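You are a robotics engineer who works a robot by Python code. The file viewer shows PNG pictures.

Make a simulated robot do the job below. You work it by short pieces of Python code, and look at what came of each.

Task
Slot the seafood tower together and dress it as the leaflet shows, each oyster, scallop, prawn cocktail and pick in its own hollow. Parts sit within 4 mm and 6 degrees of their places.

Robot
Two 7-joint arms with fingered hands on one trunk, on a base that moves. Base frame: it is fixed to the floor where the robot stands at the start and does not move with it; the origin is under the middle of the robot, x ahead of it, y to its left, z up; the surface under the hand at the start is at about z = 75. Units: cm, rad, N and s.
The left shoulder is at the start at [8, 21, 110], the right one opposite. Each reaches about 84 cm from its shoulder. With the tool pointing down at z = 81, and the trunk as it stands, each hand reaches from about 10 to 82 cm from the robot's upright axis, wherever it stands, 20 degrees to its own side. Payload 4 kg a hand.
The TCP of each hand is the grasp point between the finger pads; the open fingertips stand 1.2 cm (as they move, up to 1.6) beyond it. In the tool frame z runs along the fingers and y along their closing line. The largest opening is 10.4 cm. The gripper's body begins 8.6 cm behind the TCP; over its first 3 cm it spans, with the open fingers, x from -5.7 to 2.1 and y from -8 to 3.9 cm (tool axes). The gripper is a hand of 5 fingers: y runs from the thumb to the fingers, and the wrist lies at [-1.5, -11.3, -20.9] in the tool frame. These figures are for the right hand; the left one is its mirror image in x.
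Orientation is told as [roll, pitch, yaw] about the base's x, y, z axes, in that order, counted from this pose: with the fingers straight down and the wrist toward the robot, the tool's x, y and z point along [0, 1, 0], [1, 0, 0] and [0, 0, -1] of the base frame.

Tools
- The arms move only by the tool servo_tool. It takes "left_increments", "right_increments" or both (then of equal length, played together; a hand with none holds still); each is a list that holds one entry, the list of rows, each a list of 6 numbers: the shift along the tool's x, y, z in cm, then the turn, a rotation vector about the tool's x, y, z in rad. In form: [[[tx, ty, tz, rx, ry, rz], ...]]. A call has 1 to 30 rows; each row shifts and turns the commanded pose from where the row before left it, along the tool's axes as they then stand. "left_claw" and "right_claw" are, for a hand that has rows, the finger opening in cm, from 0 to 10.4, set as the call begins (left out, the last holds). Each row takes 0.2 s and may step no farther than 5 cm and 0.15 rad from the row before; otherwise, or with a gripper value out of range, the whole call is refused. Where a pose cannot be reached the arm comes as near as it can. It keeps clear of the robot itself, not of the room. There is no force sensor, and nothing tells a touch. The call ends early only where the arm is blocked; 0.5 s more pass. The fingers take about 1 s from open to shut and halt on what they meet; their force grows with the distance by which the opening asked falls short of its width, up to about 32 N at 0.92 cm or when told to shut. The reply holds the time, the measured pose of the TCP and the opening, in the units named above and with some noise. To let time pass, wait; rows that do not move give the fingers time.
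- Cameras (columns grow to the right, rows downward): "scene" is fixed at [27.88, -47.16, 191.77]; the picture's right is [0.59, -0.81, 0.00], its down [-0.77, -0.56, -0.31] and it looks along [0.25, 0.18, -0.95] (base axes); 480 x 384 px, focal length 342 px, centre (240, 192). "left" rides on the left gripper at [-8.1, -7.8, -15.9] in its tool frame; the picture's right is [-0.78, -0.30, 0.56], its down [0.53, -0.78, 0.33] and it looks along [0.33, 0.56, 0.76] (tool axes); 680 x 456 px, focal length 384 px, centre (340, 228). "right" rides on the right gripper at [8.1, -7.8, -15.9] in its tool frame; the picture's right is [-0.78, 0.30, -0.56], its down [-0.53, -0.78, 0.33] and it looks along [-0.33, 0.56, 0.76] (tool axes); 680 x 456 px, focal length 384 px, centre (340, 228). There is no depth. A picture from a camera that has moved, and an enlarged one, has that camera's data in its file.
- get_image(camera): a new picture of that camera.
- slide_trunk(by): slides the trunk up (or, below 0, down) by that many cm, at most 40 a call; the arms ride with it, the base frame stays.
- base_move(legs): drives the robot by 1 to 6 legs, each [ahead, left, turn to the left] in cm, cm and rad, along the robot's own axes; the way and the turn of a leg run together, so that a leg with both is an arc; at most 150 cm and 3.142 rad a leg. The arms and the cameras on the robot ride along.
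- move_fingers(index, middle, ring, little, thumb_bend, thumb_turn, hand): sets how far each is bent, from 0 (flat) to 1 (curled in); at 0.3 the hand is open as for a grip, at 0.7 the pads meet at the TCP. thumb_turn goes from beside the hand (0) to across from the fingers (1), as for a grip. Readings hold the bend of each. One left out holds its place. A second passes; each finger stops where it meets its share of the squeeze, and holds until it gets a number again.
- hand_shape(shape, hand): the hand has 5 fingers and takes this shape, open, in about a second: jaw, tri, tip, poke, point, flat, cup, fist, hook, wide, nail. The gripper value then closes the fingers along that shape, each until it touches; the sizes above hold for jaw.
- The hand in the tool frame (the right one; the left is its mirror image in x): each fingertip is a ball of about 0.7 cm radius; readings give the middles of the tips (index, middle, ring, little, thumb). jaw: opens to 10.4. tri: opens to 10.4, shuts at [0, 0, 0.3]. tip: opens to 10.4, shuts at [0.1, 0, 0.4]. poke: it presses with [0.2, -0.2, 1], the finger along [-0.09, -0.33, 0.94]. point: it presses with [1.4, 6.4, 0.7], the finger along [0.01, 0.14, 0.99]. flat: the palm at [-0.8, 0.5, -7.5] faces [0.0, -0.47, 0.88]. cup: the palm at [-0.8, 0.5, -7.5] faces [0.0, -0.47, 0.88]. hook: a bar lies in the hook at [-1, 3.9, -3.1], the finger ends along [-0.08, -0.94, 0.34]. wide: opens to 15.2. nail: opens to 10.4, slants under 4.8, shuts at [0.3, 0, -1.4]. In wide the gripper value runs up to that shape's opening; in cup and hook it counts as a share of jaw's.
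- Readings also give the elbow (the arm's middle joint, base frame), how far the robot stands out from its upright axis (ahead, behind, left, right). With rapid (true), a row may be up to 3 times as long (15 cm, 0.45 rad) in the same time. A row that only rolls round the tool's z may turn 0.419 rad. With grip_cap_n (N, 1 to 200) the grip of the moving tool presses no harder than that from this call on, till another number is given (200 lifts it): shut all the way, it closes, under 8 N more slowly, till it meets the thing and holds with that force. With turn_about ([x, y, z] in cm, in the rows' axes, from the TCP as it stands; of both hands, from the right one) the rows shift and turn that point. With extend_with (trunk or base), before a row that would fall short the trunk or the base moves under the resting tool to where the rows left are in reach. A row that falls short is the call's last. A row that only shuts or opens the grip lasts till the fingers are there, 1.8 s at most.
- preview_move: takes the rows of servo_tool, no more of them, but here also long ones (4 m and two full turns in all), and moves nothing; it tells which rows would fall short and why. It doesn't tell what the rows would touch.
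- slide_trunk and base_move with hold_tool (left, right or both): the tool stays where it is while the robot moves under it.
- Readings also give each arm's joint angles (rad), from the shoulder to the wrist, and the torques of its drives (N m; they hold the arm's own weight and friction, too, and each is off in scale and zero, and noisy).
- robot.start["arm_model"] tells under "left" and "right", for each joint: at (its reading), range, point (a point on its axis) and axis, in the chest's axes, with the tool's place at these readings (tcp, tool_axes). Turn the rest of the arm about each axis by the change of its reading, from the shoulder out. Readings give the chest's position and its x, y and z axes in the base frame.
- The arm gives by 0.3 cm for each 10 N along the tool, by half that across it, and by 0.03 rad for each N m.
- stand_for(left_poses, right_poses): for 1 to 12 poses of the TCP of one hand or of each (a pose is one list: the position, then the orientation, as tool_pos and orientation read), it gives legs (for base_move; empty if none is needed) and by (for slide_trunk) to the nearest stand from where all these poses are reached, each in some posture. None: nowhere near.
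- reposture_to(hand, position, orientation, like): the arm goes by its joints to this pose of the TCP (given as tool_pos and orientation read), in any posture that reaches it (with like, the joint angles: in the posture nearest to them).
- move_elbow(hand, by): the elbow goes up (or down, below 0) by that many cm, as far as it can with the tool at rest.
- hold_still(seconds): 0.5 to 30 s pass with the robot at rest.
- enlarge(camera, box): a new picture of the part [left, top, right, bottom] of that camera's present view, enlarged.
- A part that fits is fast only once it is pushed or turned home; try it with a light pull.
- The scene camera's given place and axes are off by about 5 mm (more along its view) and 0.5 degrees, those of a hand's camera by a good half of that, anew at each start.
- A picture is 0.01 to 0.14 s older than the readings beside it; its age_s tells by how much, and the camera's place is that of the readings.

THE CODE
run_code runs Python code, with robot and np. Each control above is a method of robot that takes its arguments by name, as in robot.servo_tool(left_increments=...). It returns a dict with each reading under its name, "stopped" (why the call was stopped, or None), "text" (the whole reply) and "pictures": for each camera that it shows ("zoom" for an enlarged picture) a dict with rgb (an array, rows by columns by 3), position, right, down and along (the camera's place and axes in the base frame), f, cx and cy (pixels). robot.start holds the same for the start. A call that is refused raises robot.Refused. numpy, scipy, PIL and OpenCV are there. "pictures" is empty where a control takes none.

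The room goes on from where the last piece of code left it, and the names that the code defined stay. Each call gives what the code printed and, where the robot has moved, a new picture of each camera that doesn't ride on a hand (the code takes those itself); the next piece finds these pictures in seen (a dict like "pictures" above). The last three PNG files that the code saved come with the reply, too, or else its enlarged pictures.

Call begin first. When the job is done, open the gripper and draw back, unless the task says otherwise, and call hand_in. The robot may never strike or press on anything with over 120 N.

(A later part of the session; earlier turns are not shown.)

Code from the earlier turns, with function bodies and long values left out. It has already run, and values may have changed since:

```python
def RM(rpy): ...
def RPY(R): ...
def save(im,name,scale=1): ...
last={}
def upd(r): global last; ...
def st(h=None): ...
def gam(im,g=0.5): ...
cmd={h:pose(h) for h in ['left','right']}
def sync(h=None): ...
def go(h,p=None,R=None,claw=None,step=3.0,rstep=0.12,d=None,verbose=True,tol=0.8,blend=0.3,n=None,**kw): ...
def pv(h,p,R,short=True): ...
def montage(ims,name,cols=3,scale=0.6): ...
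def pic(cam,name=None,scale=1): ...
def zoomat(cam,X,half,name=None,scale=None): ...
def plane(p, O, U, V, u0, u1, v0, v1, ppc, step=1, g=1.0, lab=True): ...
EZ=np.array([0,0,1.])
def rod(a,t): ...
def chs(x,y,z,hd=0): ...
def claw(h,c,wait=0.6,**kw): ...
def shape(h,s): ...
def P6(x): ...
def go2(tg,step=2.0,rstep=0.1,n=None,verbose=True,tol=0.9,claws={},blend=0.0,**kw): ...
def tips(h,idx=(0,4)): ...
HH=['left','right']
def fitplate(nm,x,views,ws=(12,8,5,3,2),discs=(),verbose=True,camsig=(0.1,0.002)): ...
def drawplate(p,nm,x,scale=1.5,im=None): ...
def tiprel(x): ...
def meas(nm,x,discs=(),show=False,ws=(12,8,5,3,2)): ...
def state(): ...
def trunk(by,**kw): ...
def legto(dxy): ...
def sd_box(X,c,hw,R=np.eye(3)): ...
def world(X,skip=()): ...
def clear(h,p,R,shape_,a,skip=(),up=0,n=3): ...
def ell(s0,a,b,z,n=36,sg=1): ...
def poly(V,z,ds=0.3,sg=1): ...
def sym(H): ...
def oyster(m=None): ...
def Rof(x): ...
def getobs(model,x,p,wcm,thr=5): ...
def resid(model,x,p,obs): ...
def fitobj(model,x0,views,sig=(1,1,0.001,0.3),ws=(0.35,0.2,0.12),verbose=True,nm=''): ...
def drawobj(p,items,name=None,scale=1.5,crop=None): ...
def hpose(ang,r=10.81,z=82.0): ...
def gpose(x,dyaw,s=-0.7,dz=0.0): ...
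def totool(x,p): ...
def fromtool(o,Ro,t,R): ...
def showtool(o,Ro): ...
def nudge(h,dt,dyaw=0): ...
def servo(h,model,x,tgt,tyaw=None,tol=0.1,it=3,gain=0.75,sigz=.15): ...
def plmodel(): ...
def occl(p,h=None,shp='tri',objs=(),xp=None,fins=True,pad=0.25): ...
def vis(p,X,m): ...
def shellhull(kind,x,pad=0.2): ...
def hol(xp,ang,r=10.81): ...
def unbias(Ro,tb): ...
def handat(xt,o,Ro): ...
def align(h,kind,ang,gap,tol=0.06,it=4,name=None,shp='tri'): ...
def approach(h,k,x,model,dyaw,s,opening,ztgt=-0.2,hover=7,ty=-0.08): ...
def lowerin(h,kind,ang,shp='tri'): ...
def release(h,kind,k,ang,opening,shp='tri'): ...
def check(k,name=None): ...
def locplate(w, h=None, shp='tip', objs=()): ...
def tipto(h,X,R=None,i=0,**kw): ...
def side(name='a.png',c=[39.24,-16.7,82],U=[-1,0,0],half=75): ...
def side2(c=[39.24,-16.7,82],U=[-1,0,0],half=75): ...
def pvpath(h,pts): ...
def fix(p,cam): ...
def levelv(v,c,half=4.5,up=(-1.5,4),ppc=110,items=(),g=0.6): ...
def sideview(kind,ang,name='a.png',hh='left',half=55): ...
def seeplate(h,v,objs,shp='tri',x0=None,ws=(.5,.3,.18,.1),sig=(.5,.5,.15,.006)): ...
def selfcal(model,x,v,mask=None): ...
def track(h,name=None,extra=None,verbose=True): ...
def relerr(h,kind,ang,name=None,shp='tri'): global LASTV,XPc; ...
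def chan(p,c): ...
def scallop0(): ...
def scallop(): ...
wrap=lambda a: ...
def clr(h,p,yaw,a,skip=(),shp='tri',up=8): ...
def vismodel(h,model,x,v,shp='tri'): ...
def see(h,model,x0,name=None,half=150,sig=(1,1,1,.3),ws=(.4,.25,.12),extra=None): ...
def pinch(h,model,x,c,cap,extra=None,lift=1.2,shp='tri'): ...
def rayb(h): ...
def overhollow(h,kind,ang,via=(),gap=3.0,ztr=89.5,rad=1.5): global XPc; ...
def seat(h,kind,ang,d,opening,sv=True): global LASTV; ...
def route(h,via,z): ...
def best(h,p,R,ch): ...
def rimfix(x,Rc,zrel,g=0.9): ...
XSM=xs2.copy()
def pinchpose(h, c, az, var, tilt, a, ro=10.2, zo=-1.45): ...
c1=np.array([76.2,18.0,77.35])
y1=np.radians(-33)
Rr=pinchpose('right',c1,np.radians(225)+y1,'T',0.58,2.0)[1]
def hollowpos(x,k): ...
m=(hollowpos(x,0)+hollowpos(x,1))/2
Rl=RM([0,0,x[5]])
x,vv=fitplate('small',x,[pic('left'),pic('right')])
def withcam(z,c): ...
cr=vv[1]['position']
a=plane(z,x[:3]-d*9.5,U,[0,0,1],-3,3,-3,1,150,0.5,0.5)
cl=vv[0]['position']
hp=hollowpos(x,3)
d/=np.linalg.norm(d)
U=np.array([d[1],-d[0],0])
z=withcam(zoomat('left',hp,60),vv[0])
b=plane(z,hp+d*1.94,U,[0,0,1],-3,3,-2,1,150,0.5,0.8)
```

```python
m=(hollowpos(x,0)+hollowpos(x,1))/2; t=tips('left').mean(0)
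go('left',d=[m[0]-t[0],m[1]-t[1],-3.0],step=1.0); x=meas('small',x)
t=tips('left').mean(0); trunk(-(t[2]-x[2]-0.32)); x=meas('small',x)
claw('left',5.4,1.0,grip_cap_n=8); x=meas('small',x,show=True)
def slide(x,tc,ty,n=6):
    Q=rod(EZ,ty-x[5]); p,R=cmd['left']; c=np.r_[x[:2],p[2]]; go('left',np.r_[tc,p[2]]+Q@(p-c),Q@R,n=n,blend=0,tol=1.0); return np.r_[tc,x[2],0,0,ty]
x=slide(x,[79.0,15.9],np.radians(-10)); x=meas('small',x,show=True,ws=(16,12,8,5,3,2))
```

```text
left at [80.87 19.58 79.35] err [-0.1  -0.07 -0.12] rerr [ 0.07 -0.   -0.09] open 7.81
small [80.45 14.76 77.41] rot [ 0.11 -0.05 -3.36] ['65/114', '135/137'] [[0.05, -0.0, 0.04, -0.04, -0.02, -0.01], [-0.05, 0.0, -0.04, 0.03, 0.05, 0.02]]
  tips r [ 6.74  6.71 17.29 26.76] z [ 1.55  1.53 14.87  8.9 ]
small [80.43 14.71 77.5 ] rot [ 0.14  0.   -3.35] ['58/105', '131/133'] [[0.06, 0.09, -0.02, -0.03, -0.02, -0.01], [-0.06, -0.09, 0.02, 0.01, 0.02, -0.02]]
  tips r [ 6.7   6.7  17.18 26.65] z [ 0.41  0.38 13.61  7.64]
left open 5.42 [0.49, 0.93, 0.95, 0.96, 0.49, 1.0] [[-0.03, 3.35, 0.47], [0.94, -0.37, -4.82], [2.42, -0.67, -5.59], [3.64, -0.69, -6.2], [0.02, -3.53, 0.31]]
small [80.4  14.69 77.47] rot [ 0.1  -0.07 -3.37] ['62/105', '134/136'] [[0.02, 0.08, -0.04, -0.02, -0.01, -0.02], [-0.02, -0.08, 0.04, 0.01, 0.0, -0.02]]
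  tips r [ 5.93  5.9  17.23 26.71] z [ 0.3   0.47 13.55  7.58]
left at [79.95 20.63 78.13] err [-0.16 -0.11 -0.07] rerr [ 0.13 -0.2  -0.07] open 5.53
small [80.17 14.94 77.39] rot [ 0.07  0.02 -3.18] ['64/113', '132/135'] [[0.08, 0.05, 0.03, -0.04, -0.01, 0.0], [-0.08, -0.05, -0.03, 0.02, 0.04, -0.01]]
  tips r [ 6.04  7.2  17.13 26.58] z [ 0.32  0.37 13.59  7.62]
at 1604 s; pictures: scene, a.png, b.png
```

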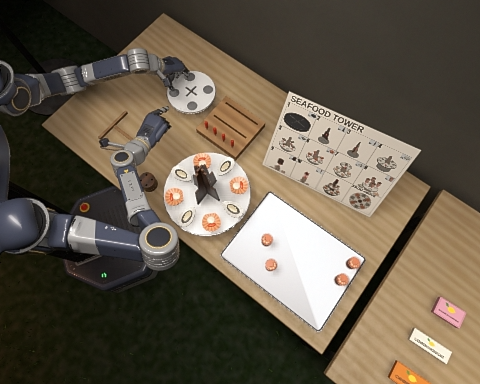

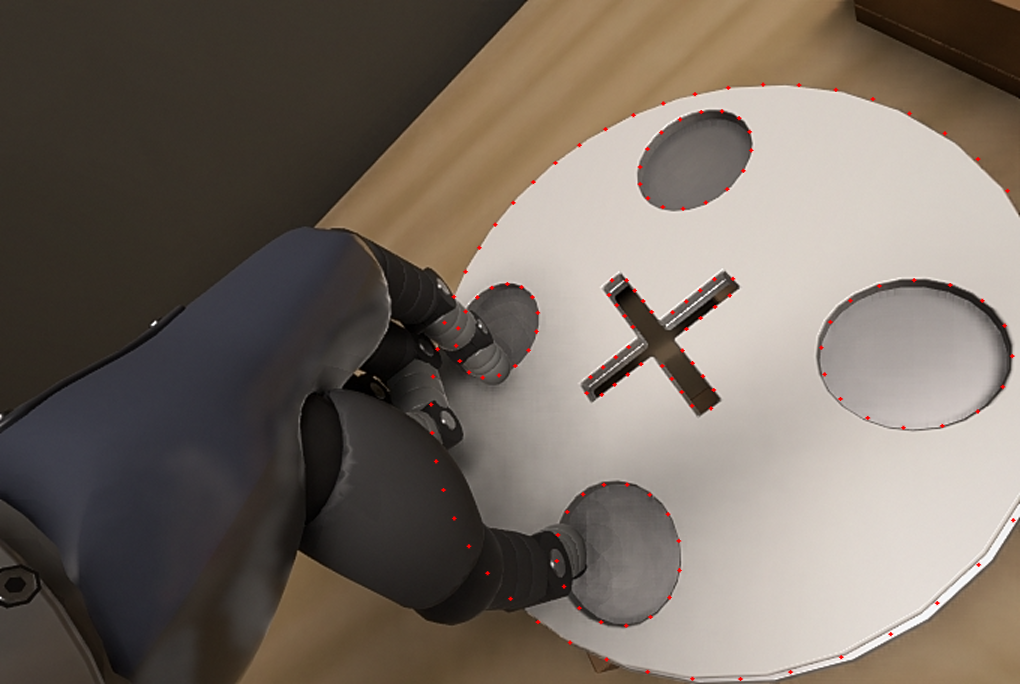

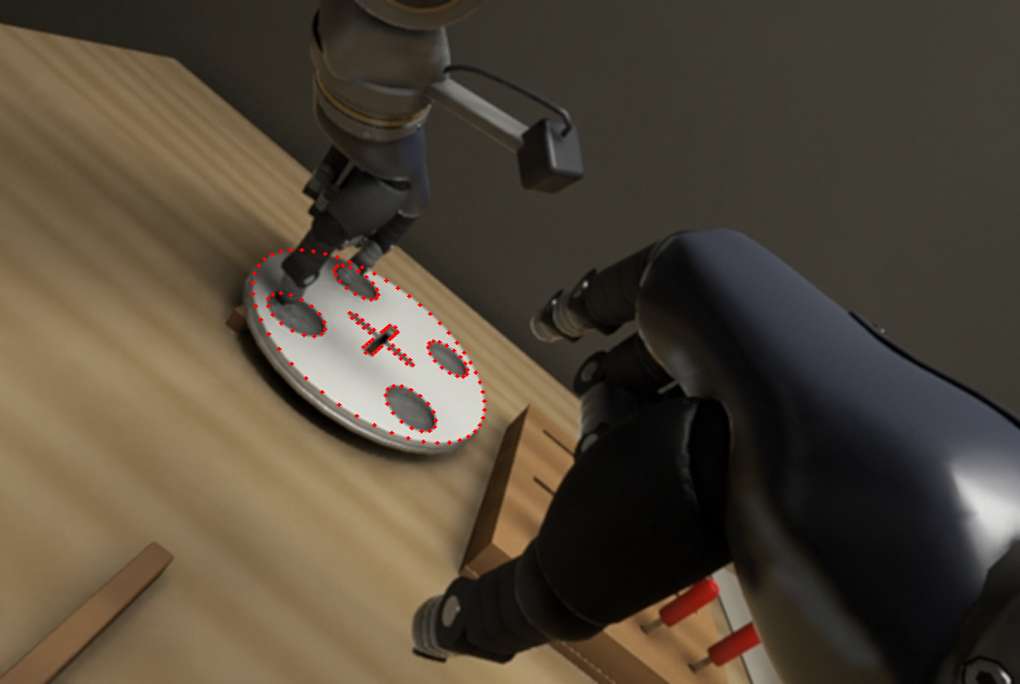

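```python
m=(hollowpos(x,0)+hollowpos(x,1))/2; t=tips('left').mean(0)
claw('left',6.4,0.6)
go('left',cmd['left'][0]+[m[0]-t[0],m[1]-t[1],-0.1],RM([0,0,x[5]]),n=4,blend=0); x=meas('small',x)
claw('left',0,1.5,grip_cap_n=9); x=meas('small',x)
x=slide(x,[79.0,15.9],np.radians(-10)); x=meas('small',x,show=True,ws=(16,12,8,5,3,2)); print(last['left_opening'])
```

```text
left open 6.46 [0.45, 0.93, 0.95, 0.96, 0.45, 1.0] [[-0.05, 3.9, 0.39], [0.94, -0.37, -4.82], [2.42, -0.67, -5.59], [3.64, -0.69, -6.2], [-0.02, -4.17, 0.31]]
left at [80.53 19.75 77.97] err [-0.03 -0.01 -0.13] rerr [0.18 0.22 0.02] open 6.44
small [80.21 15.21 77.39] rot [ 0.05 -0.05 -4.  ] ['59/108', '132/133'] [[0.03, -0.02, 0.01, -0.02, -0.03, -0.01], [-0.03, 0.02, -0.01, 0.02, 0.04, 0.03]]
  tips r [ 6.01  6.1  17.2  26.66] z [ 0.17  0.33 13.62  7.65]
left open 4.07 [0.55, 0.97, 0.99, 1.0, 0.53, 1.0] [[0.08, 2.7, 0.35], [0.86, -0.33, -5.43], [2.51, -0.59, -6.13], [3.69, -0.71, -6.71], [0.06, -2.58, 0.18]]
small [80.09 15.21 77.49] rot [ 0.06  0.06 -3.93] ['58/106', '130/135'] [[0.06, -0.02, -0.05, -0.03, -0.03, 0.01], [-0.06, 0.02, 0.05, 0.04, 0.02, 0.01]]
  tips r [ 5.42  5.25 17.15 26.6 ] z [ 0.63  0.78 13.51  7.53]
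left at [80.13 20.2  78.49] err [ 0.18 -0.18  0.39] rerr [-0.03 -0.57  0.19] open 3.85
small [79.87 15.39 77.42] rot [ 0.11 -0.05 -4.09] ['63/109', '129/133'] [[0.02, 0.03, -0.02, -0.02, -0.01, -0.01], [-0.02, -0.03, 0.02, 0.02, 0.0, -0.01]]
  tips r [ 5.35  5.51 17.   26.44] z [ 0.73  0.77 13.61  7.64]
3.85
at 1611 s; pictures: scene, a.png, b.png
```

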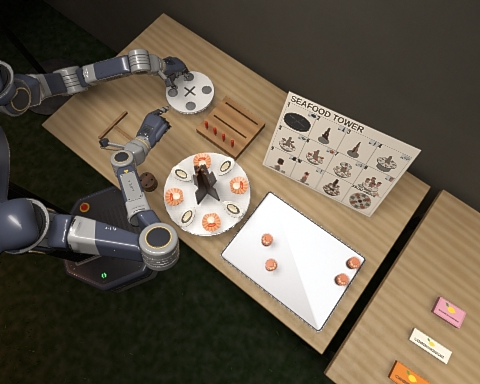

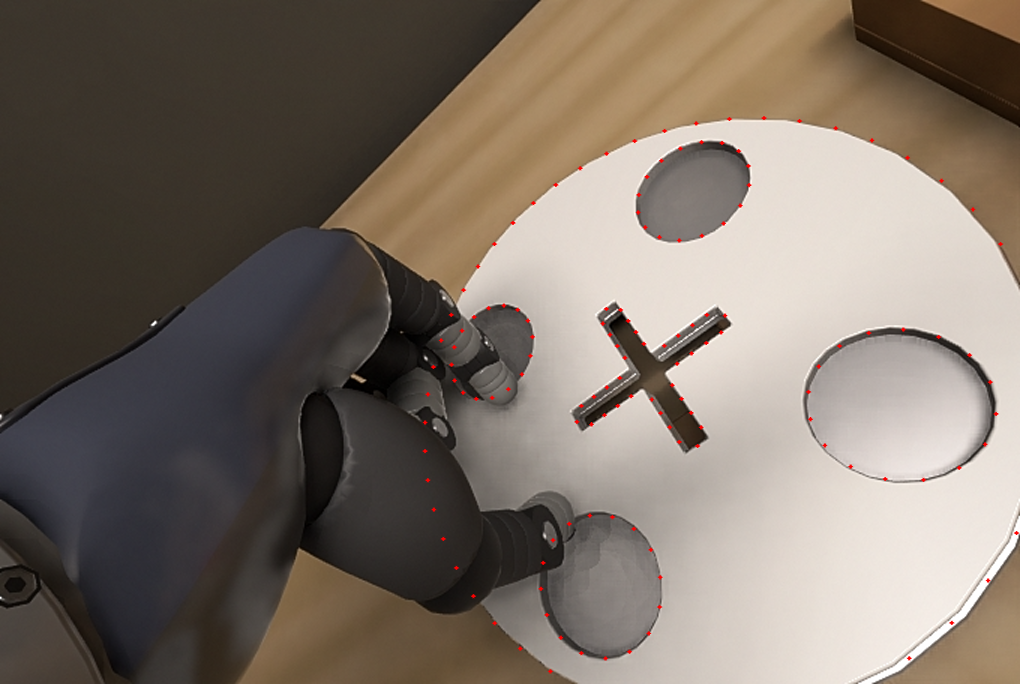

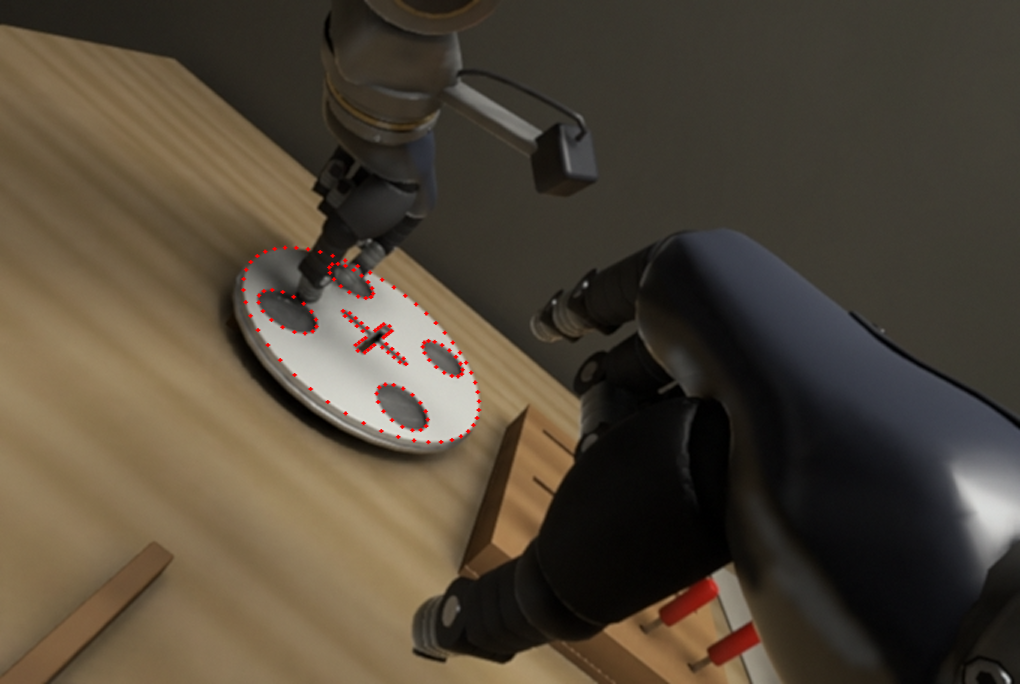

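```python
go('left',d=[0,0,1.0]); claw('left',6.6,0.6); x=meas('small',x)
m=(hollowpos(x,0)+hollowpos(x,1))/2; t=tips('left').mean(0)
go('left',cmd['left'][0]+[m[0]-t[0],m[1]-t[1],0],RM([0,0,x[5]]),n=3,blend=0); x=meas('small',x)
t=tips('left').mean(0); trunk(-(t[2]-x[2]-0.24)); x=meas('small',x)
claw('left',5.7,0.6)
xv=x.copy()
for f in (0.35,0.6,0.85):
    tc=x[:2]*0+np.array([79.87,15.39])*(1-f)+c1[:2]*f; ty=np.radians(-4.1)*(1-f)+y1*f
    xp0=xv.copy(); xv=slide(xv,tc,ty,n=8)
    zz=zoomat('scene',x[:3],55); x,_=fitplate('small',x+(xv-xp0)*0.6,[zz,pic('right')],ws=(30,20,12,8,5,3,2)); tiprel(x)
save(drawplate(zz,'small',x,2),'a.png')
```

```text
left at [79.83 20.31 79.16] err [-0.12 -0.07  0.06] rerr [0.2  0.14 0.13] open 3.21
left open 6.49 [0.44, 0.93, 0.95, 0.96, 0.46, 1.0] [[0.01, 4.05, 0.38], [0.95, -0.47, -4.7], [2.53, -0.79, -5.61], [3.6, -0.87, -6.19], [0.02, -4.14, 0.27]]
small [79.52 15.53 77.47] rot [ 0.09 -0.08 -3.66] ['60/114', '136/140'] [[0.05, 0.02, -0.04, -0.02, -0.02, -0.02], [-0.05, -0.02, 0.04, 0.03, 0.01, 0.02]]
  tips r [ 5.96  6.61 16.65 26.09] z [ 1.29  1.43 13.55  7.59]
left at [79.91 20.32 79.04] err [-0.06  0.04 -0.06] rerr [ 0.05 -0.18 -0.  ] open 6.49
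small [79.57 15.54 77.46] rot [ 0.06 -0.08 -3.67] ['63/109', '135/139'] [[0.02, 0.0, -0.04, -0.02, -0.03, -0.01], [-0.02, -0.0, 0.04, 0.03, 0.01, 0.01]]
  tips r [ 6.3   6.33 16.7  26.14] z [ 1.21  1.3  13.56  7.6 ]
small [79.57 15.58 77.45] rot [ 0.17 -0.06 -3.66] ['62/110', '133/134'] [[0.01, -0.03, 0.02, -0.03, -0.02, -0.02], [-0.01, 0.03, -0.02, 0.03, 0.03, 0.03]]
  tips r [ 6.35  6.34 16.78 26.22] z [ 0.15  0.25 12.67  6.71]
left open 4.91 [0.51, 0.96, 0.97, 0.98, 0.52, 1.0] [[0.04, 3.19, 0.27], [0.86, -0.25, -5.22], [2.49, -0.72, -5.89], [3.6, -0.7, -6.54], [-0.01, -3.19, 0.26]]
left at [79.74 20.87 78.05] err [-0.1   0.03 -0.03] rerr [0.06 0.22 0.53] open 5.14
small [79.54 15.8  77.33] rot [-0.06 -0.09 -5.16] ['132/137', '132/134'] [[-0.0, -0.0, 0.0, 0.0, -0.0, 0.0], [0.02, 0.01, -0.03, -0.02, 0.04, 0.01]]
  tips r [ 5.52  6.48 16.77 26.19] z [ 0.28  0.44 12.61  6.65]
left at [79.48 21.25 77.98] err [-0.   -0.05 -0.1 ] rerr [-0.13 -0.32  0.08] open 5.22
small [78.9  16.34 77.34] rot [ -0.09  -0.1  -10.61] ['132/138', '135/136'] [[-0.0, -0.0, 0.0, 0.0, -0.0, 0.0], [0.01, 0.01, -0.03, -0.03, 0.04, 0.01]]
  tips r [ 5.24  6.5  16.36 25.73] z [ 0.28  0.33 12.59  6.62]
left at [78.97 21.68 78.07] err [-0.13 -0.01 -0.01] rerr [-0.19 -0.22 -0.03] open 5.26
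small [78.22 16.76 77.31] rot [ -0.06  -0.16 -15.43] ['125/136', '137/138'] [[-0.0, 0.0, 0.0, 0.0, 0.0, 0.0], [0.04, -0.02, -0.03, -0.04, 0.02, 0.03]]
  tips r [ 5.12  6.76 15.92 25.24] z [ 0.39  0.45 12.63  6.67]
at 1622 s; pictures: scene, a.png
```

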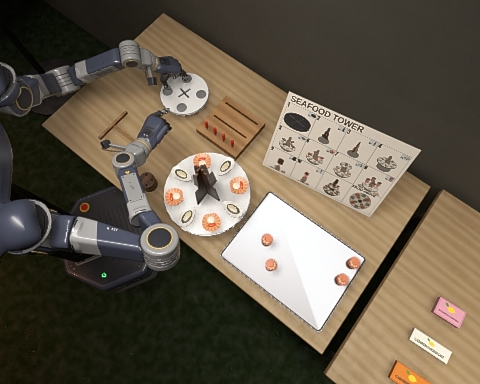

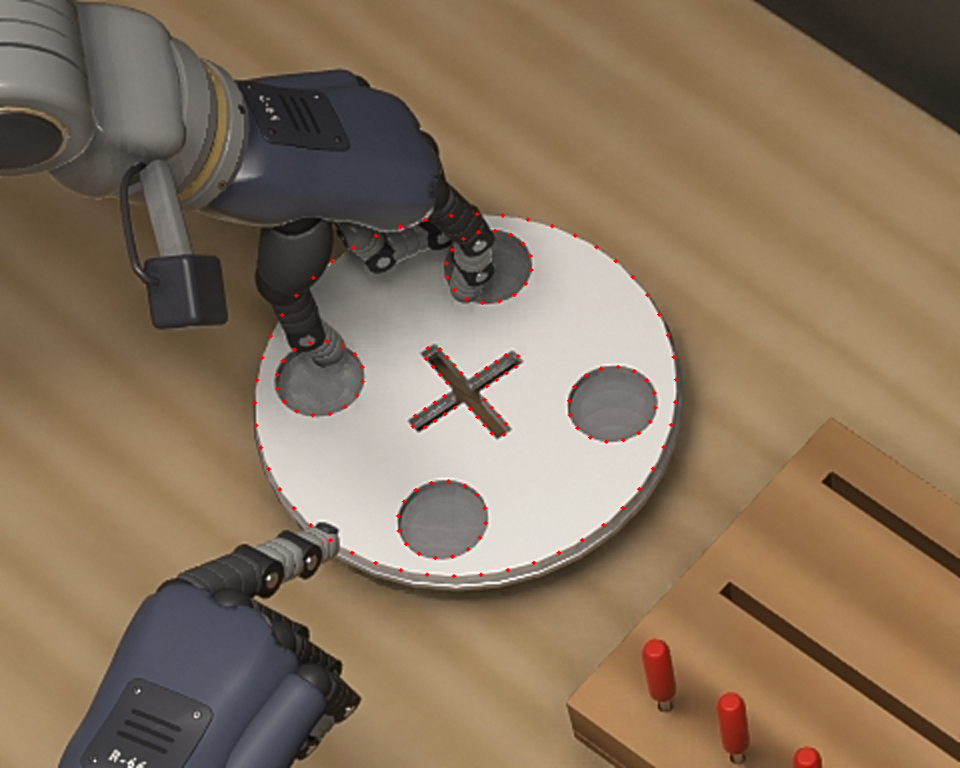

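```python
for i in range(3):
    e=np.r_[c1[:2]+[0.1,0]-x[:2],0,0,0,y1-x[5]]/(3-i)
    Q=rod(EZ,e[5]); p,R=cmd['left']; c=np.r_[x[:2],p[2]]; go('left',c+e[:3]+Q@(p-c),Q@R,n=8,blend=0,tol=1.0)
    zz=zoomat('scene',x[:3],55); x,_=fitplate('small',x+e*0.9,[zz,pic('right')],ws=(30,20,12,8,5,3,2)); tiprel(x)
claw('left',6.6,0.5); go('left',d=[0,0,6],step=1.5)
zz=zoomat('scene',x[:3],55); x,_=fitplate('small',x,[zz,pic('right'),pic('left')]); save(drawplate(zz,'small',x,2),'a.png'); XSM=x.copy()
```

```text
left at [79.03 21.93 78.06] err [ 0.08 -0.06 -0.02] rerr [-0.24 -0.04  0.09] open 5.3
small [77.61 17.3  77.31] rot [ -0.05  -0.14 -20.83] ['132/137', '137/138'] [[-0.0, 0.0, 0.0, 0.0, 0.0, 0.0], [0.02, -0.02, -0.03, -0.04, 0.02, 0.02]]
  tips r [ 5.17  6.53 15.62 24.87] z [ 0.37  0.44 12.63  6.67]
left at [78.72 22.21 77.99] err [-0.07  0.04 -0.09] rerr [-0.02 -0.29  0.34] open 5.3
small [77.05 17.65 77.33] rot [ -0.04  -0.14 -25.6 ] ['133/138', '138/140'] [[-0.0, 0.0, 0.0, 0.0, 0.0, 0.0], [0.02, -0.01, -0.03, -0.04, 0.02, 0.01]]
  tips r [ 5.02  6.65 15.29 24.47] z [ 0.28  0.35 12.6   6.64]
left at [78.68 22.2  78.09] err [ 0.08 -0.05  0.01] rerr [-0.06 -0.36  0.06] open 5.26
small [76.36 17.93 77.32] rot [ -0.04  -0.08 -32.66] ['129/136', '137/140'] [[-0.0, -0.0, 0.0, 0.0, -0.0, 0.0], [0.01, 0.01, -0.03, -0.03, 0.03, 0.0]]
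  tips r [ 5.07  6.63 14.86 23.96] z [ 0.4   0.45 12.59  6.62]
left open 6.67 [0.44, 0.93, 0.95, 0.96, 0.43, 1.0] [[-0.02, 3.99, 0.45], [0.89, -0.38, -4.76], [2.52, -0.73, -5.57], [3.6, -0.76, -6.22], [0.02, -4.2, 0.3]]
left at [78.56 22.15 83.98] err [-0.04 -0.1  -0.1 ] rerr [-0.06 -0.28 -0.05] open 6.61
small [76.32 17.92 77.38] rot [ -0.    -0.07 -32.74] ['146/147', '148/148', '93/138'] [[-0.0, 0.0, 0.0, 0.0, -0.0, 0.0], [-0.0, -0.02, 0.01, -0.02, 0.03, 0.02], [0.02, -0.02, -0.1, -0.02, -0.0, -0.03]]
at 1631 s; pictures: scene, a.png
```

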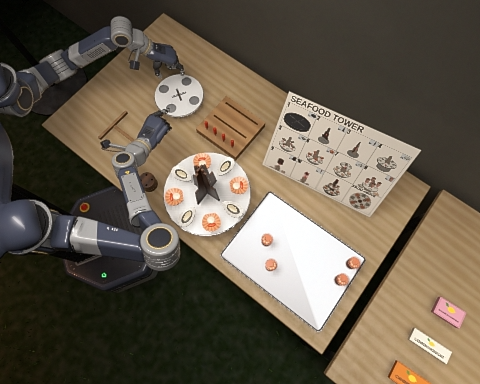

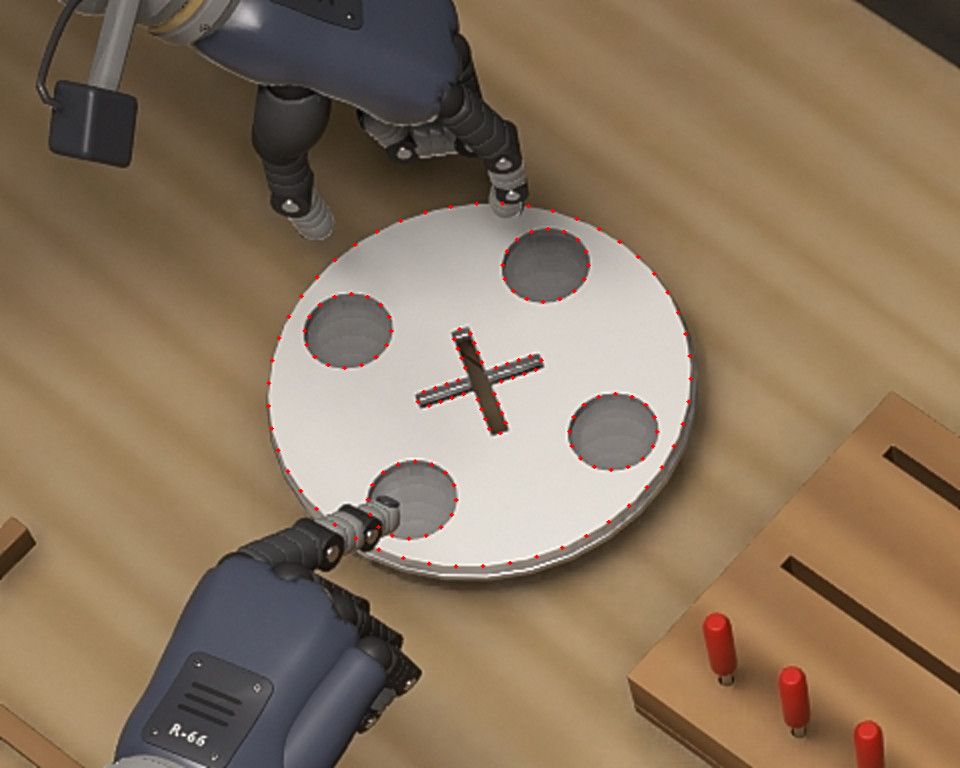

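```python
PV={'left':('F',0.54,45),'right':('T',0.56,225)}
def ppose(h,x,a,ro,zo): var,tilt,az=PV[h]; return pinchpose(h,x,x[5]+np.radians(az),var,tilt,a,ro,zo)
go('left',d=[0,0,3]); shape('left','tri'); shape('right','tri')
p,R=ppose('left',x,2.2,10.9,4.5); pv('left',p,R); go('left',p,R,claw=3.0,grip_cap_n=12)
p,R=ppose('right',x,2.3,10.9,4.35); pv('right',p,R); go('right',p,R,claw=3.2,grip_cap_n=12); st()
def tipcyl(x):
    t,Q=P6(x); out={}
    for h in HH:
        az=np.radians(PV[h][2]); L=(tips(h,(0,1,4))-t)@Q@rod(EZ,az); out[h]=L; print('  ',h,L.round(2).tolist(),'open',last[h+'_opening'])
    return out
def meas4(x,show=False,ws=(12,8,5,3,2),left=True):
    zz=zoomat('scene',x[:3],60); V=[zz,pic('right')]+([pic('left')] if left else [])
    x,vv=fitplate('small',x,V,ws=ws)
    if show:
        save(drawplate(vv[0],'small',x,2),'a.png'); save(drawplate(vv[1],'small',x),'b.png')
        if left: save(drawplate(vv[2],'small',x),'c.png')
    return x,tipcyl(x)
x,L=meas4(x,True)
```

```text
left at [78.58 21.99 86.72] err [-0.01 -0.23 -0.33] rerr [-0.04 -0.2  -0.04] open 6.61
left at [85.34 19.7  83.37] err [ 0.01 -0.17  0.02] rerr [-0.17  0.08  0.15] open 2.97
right at [67.13 16.16 83.03] err [-0.29  0.18 -0.18] rerr [-0.17  0.31  0.17] open 3.71
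left pos [85.37, 19.77, 83.36] rpy [-0.003, 0.539, 0.213] open 2.97 q [0.517, 1.321, -0.949, 0.726, 0.852, -1.686, 0.819] elb [62.84, 39.96, 100.66]
right pos [67.13, 16.16, 83.03] rpy [-0.002, -0.554, 0.218] open 3.71 q [0.08, 1.374, -1.899, 1.623, -0.009, -0.796, 1.648] elb [34.56, -15.8, 103.9]
small [76.3  17.89 77.4 ] rot [ -0.02  -0.16 -32.95] ['124/127', '126/128', '62/97'] [[0.0, -0.0, -0.0, -0.0, -0.0, -0.0], [-0.04, 0.07, 0.0, -0.01, 0.01, 0.02], [0.03, 0.03, 0.01, -0.0, 0.01, 0.01]]
   left [[10.98, -0.91, 4.48], [11.02, 0.83, 4.6], [7.19, -0.04, 6.82]] open 2.97
   right [[7.09, -0.98, 6.51], [7.07, 0.73, 6.59], [11.48, -0.23, 3.96]] open 3.71
at 1637 s; pictures: scene, a.png, b.png, c.png
```

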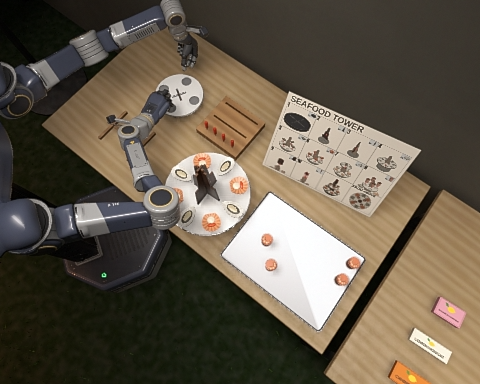

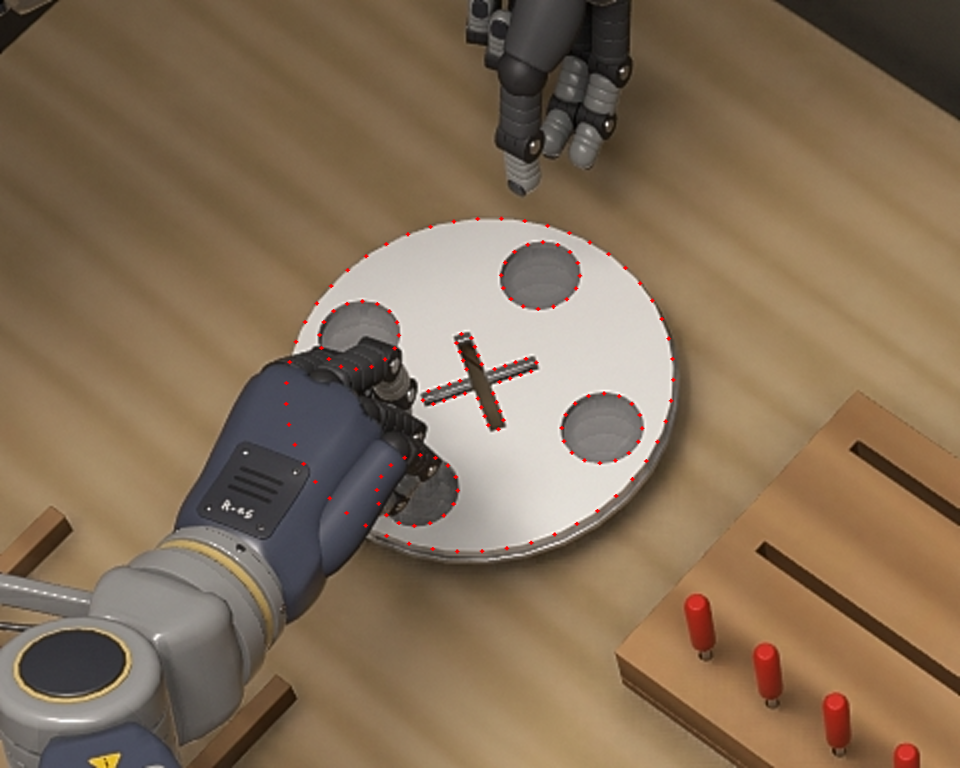

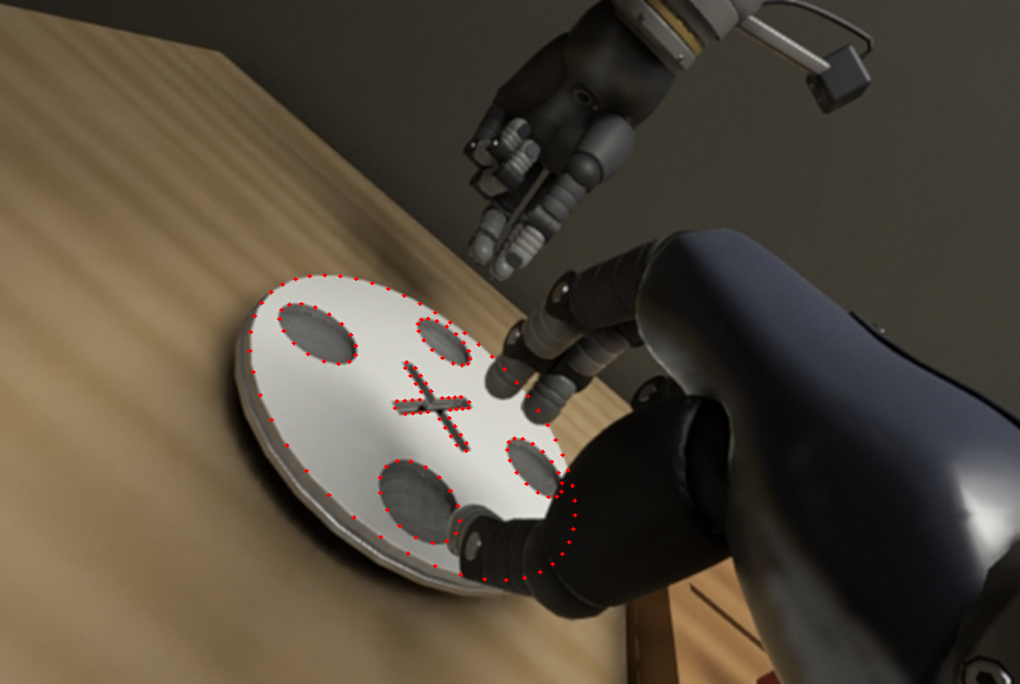

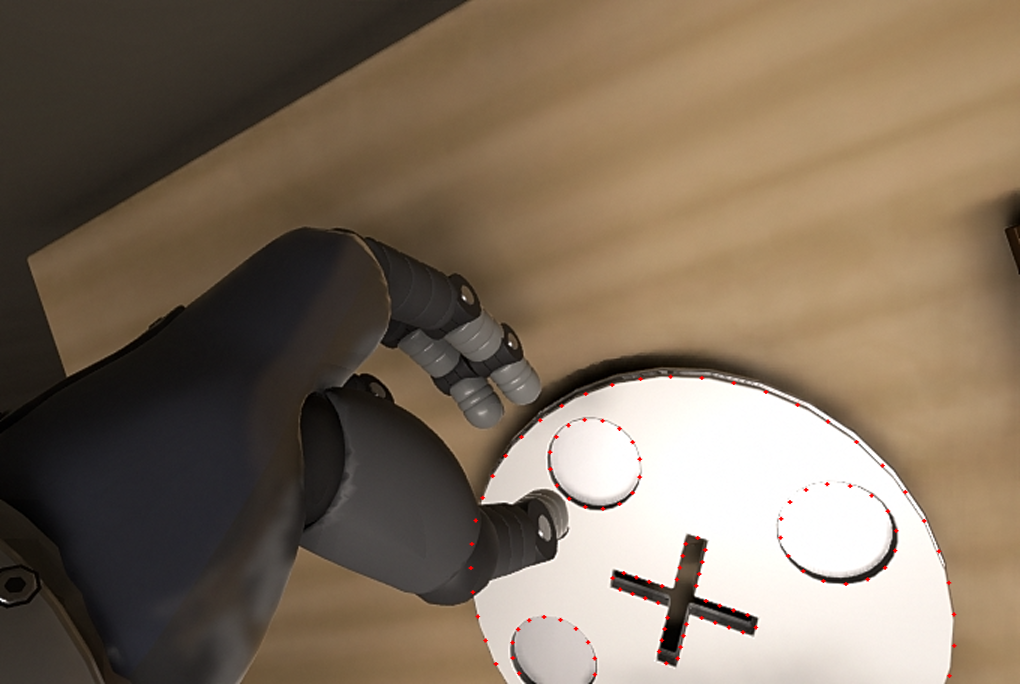

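```python
def outerfix(x,L,tl,tr,g=1.0,claws={}):
    tg={}
    for h,t in (('left',tl),('right',tr)):
        if t is None: tg[h]=cmd[h]; continue
        o=L[h][:2].mean(0) if h=='left' else L[h][2]; lat=(L[h][:2,1].mean()+L[h][2,1])/2
        e=np.array([t[0]-o[0],-lat,t[1]-o[2]]); tg[h]=(cmd[h][0]+g*rod(EZ,x[5]+np.radians(PV[h][2]))@e,cmd[h][1])
    go2(tg,n=3,verbose=False,tol=1.6,claws=claws); upd(robot.hold_still(seconds=0.5))
claw('right',3.1,0.6); x,L=meas4(x)
outerfix(x,L,(10.85,4.5),(10.85,4.35)); x,L=meas4(x)
trunk(-4.0); x,L=meas4(x)
outerfix(x,L,(10.85,0.5),(10.85,0.35),g=0.8); x,L=meas4(x)
trunk(-1.7); x,L=meas4(x,True)
```

```text
right open 3.08 [0.58, 0.58, 0.95, 0.96, 0.58, 1.0] [[0.77, 2.19, 0.39], [-0.85, 2.19, 0.41], [-2.48, -0.65, -5.55], [-3.59, -0.81, -6.23], [0.02, -2.29, 0.27]]
small [76.34 17.95 77.31] rot [  0.    -0.16 -32.97] ['127/129', '130/132', '65/98'] [[-0.0, 0.0, 0.0, 0.0, -0.0, 0.0], [-0.04, -0.06, -0.02, -0.04, 0.01, -0.02], [0.06, 0.04, -0.01, 0.01, 0.0, 0.03]]
   left [[10.92, -0.97, 4.58], [10.96, 0.77, 4.71], [7.13, -0.1, 6.93]] open 2.97
   right [[7.28, -1.05, 6.55], [7.26, 0.57, 6.53], [11.15, -0.27, 4.3]] open 3.08
small [76.33 17.93 77.34] rot [ -0.01  -0.16 -32.88] ['124/125', '135/136', '64/97'] [[-0.0, -0.0, -0.0, -0.0, 0.0, 0.0], [-0.01, 0.11, 0.03, 0.0, -0.0, 0.02], [0.07, -0.06, -0.0, -0.01, 0.0, 0.03]]
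   left [[10.9, -0.72, 4.45], [10.94, 1.02, 4.57], [7.11, 0.15, 6.79]] open 2.97
   right [[6.94, -0.51, 6.55], [6.92, 1.11, 6.53], [10.81, 0.26, 4.29]] open 3.08
small [76.33 17.94 77.32] rot [ -0.03  -0.19 -32.96] ['121/124', '112/117', '46/71'] [[-0.0, 0.0, 0.0, 0.0, 0.0, 0.0], [0.02, 0.03, -0.02, -0.03, -0.0, -0.02], [0.03, -0.1, -0.01, -0.0, 0.01, 0.07]]
   left [[10.87, -0.65, 0.54], [10.92, 1.09, 0.66], [7.09, 0.22, 2.88]] open 2.97
   right [[7.04, -0.53, 2.72], [7.02, 1.09, 2.71], [10.91, 0.25, 0.47]] open 3.08
small [76.32 17.92 77.35] rot [ -0.03  -0.18 -32.93] ['123/125', '108/111', '42/64'] [[-0.0, -0.0, 0.0, 0.0, 0.0, 0.0], [-0.03, 0.08, -0.01, -0.01, 0.0, 0.01], [0.07, -0.07, -0.01, -0.01, 0.01, 0.05]]
   left [[10.88, -0.82, 0.34], [10.92, 0.92, 0.46], [7.09, 0.05, 2.68]] open 2.97
   right [[6.82, -0.73, 2.52], [6.8, 0.89, 2.51], [10.69, 0.04, 0.27]] open 3.08
small [76.35 17.95 77.29] rot [  0.01  -0.19 -32.86] ['123/127', '98/104', '29/53'] [[-0.0, -0.0, -0.0, -0.0, 0.0, -0.0], [0.01, 0.04, -0.01, -0.02, 0.0, 0.01], [0.05, 0.09, 0.08, -0.01, 0.02, -0.0]]
   left [[10.89, -0.99, -1.36], [10.94, 0.75, -1.24], [7.11, -0.12, 0.98]] open 2.97
   right [[6.92, -0.86, 0.88], [6.9, 0.76, 0.86], [10.79, -0.09, -1.37]] open 3.09
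at 1643 s; pictures: scene, a.png, b.png, c.png
```

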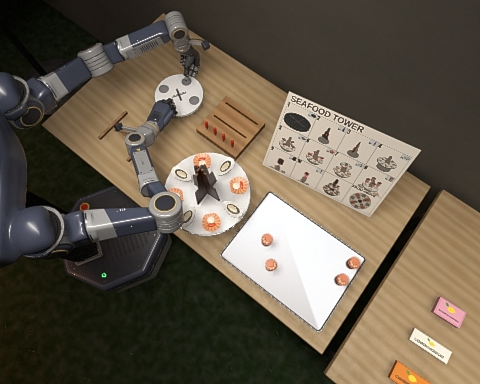

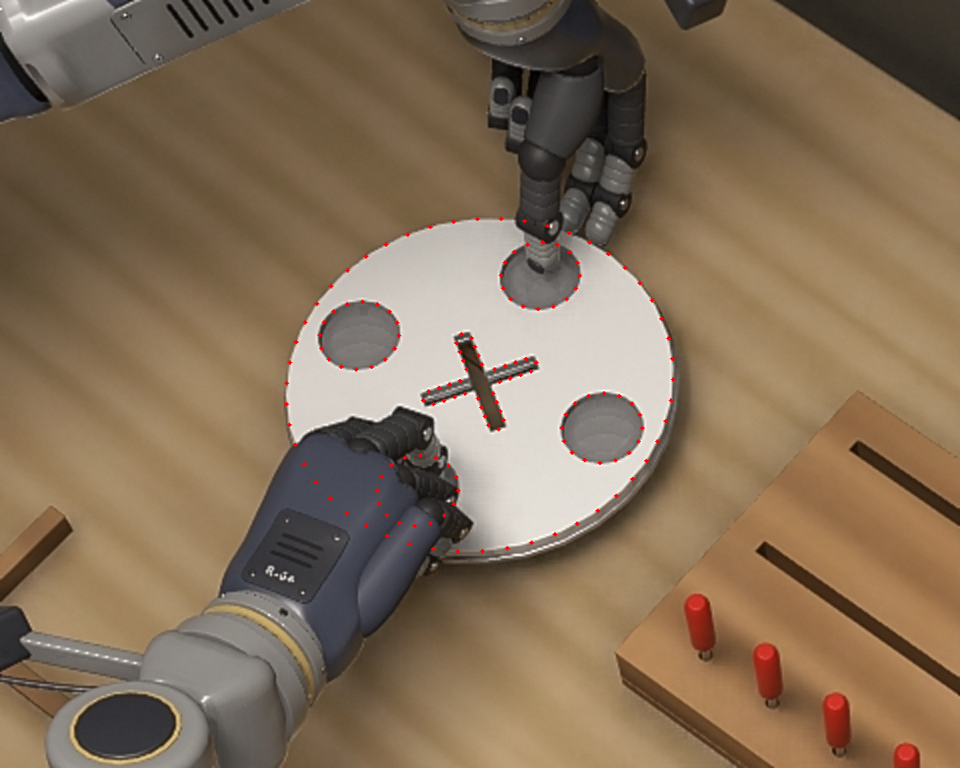

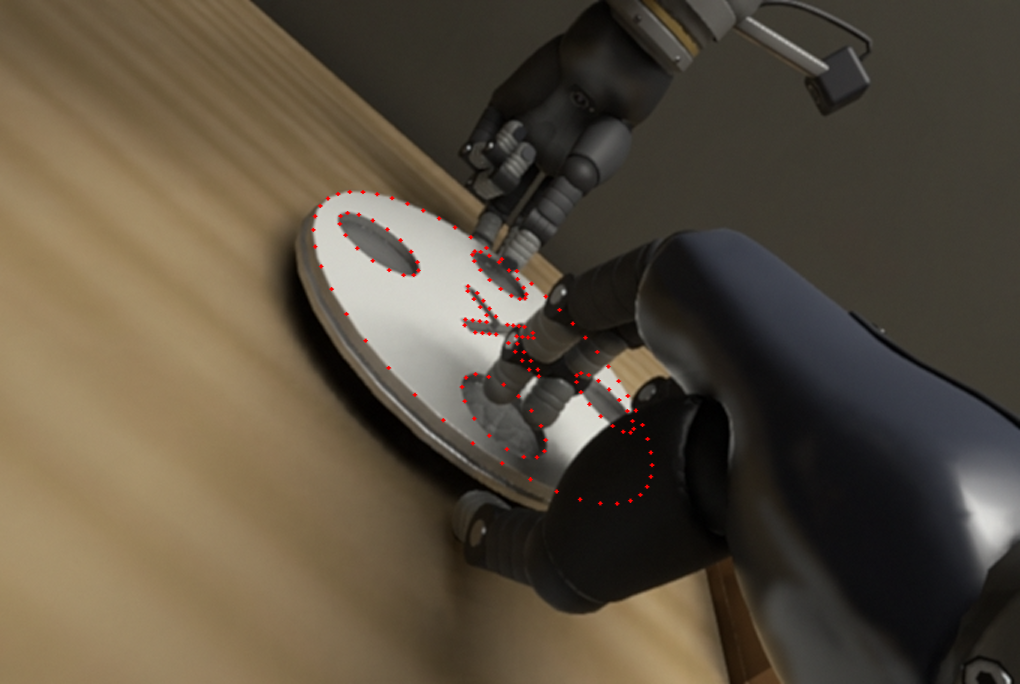

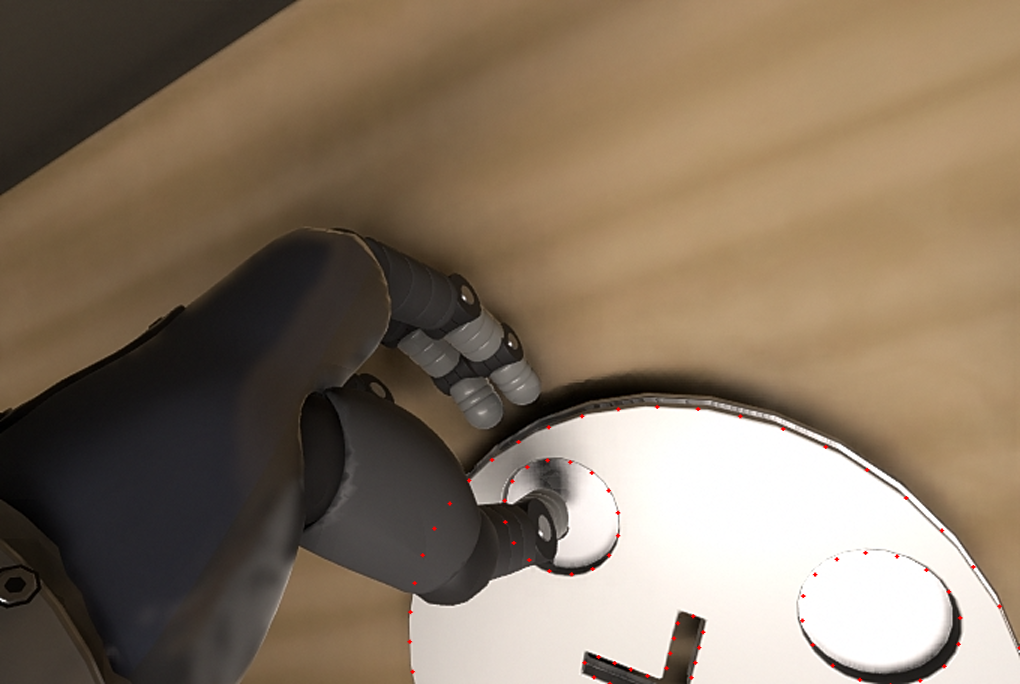

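```python
go2({h:cmd[h] for h in HH},n=1,verbose=False,tol=1.6,claws={'left':1.9,'right':2.2}); upd(robot.hold_still(seconds=0.8))
trunk(-0.38); x,L=meas4(x)
tq0={h:np.array(last[h+'_joint torques']) for h in HH}
go2({h:cmd[h] for h in HH},n=1,verbose=False,tol=1.6,claws={'left':0,'right':0},grip_cap_n=14); upd(robot.hold_still(seconds=1.5))
x,L=meas4(x,True); state()
zl=zoomat('left',tips('left').mean(0),70); zr=zoomat('right',tips('right').mean(0),70); montage([gam(zl['rgb'],0.6),gam(zr['rgb'],0.6)],'d.png',1,1.2)
```

```text
small [76.47 17.98 77.36] rot [ -0.04  -0.21 -33.51] ['124/127', '94/98', '28/51'] [[-0.0, 0.0, 0.0, 0.0, -0.0, 0.0], [-0.01, -0.13, -0.11, -0.02, 0.03, -0.01], [0.01, 0.1, 0.06, -0.01, 0.02, -0.0]]
   left [[10.18, -0.99, -1.47], [10.07, 0.78, -1.46], [7.36, -0.19, 0.33]] open 1.86
   right [[7.37, -1.07, 0.44], [7.31, 0.67, 0.49], [10.53, -0.08, -1.38]] open 2.14
small [76.4  17.96 77.43] rot [  0.24  -0.63 -33.59] ['125/127', '97/102', '28/48'] [[-0.0, 0.0, 0.0, 0.0, -0.0, 0.0], [-0.01, -0.16, -0.07, -0.04, 0.03, -0.03], [0.02, 0.08, -0.03, -0.01, 0.0, 0.02]]
   left [[9.75, -0.94, -1.3], [9.88, 0.7, -1.15], [7.83, -0.16, 0.12]] open 0.74
   right [[7.93, -0.99, 0.12], [7.81, 0.78, 0.21], [10.15, -0.09, -1.21]] open 1.05
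  left err [ 0.06 -0.06  0.23] [-0.08  0.12  0.13] tips [-0.87  1.13  0.53 -0.05 -1.24  0.33] z [76.24 77.64] F [-1.21 -1.11 -0.94  0.24  0.34 -0.06]
  right err [-0.18  0.19  0.16] [ 0.09 -0.03  0.15] tips [ 0.87  1.12  0.38  0.   -1.48  0.34] z [77.46 76.12] F [-1.13  0.65 -0.47  0.09 -0.25 -0.  ]
at 1650 s; pictures: scene, b.png, c.png, d.png
```

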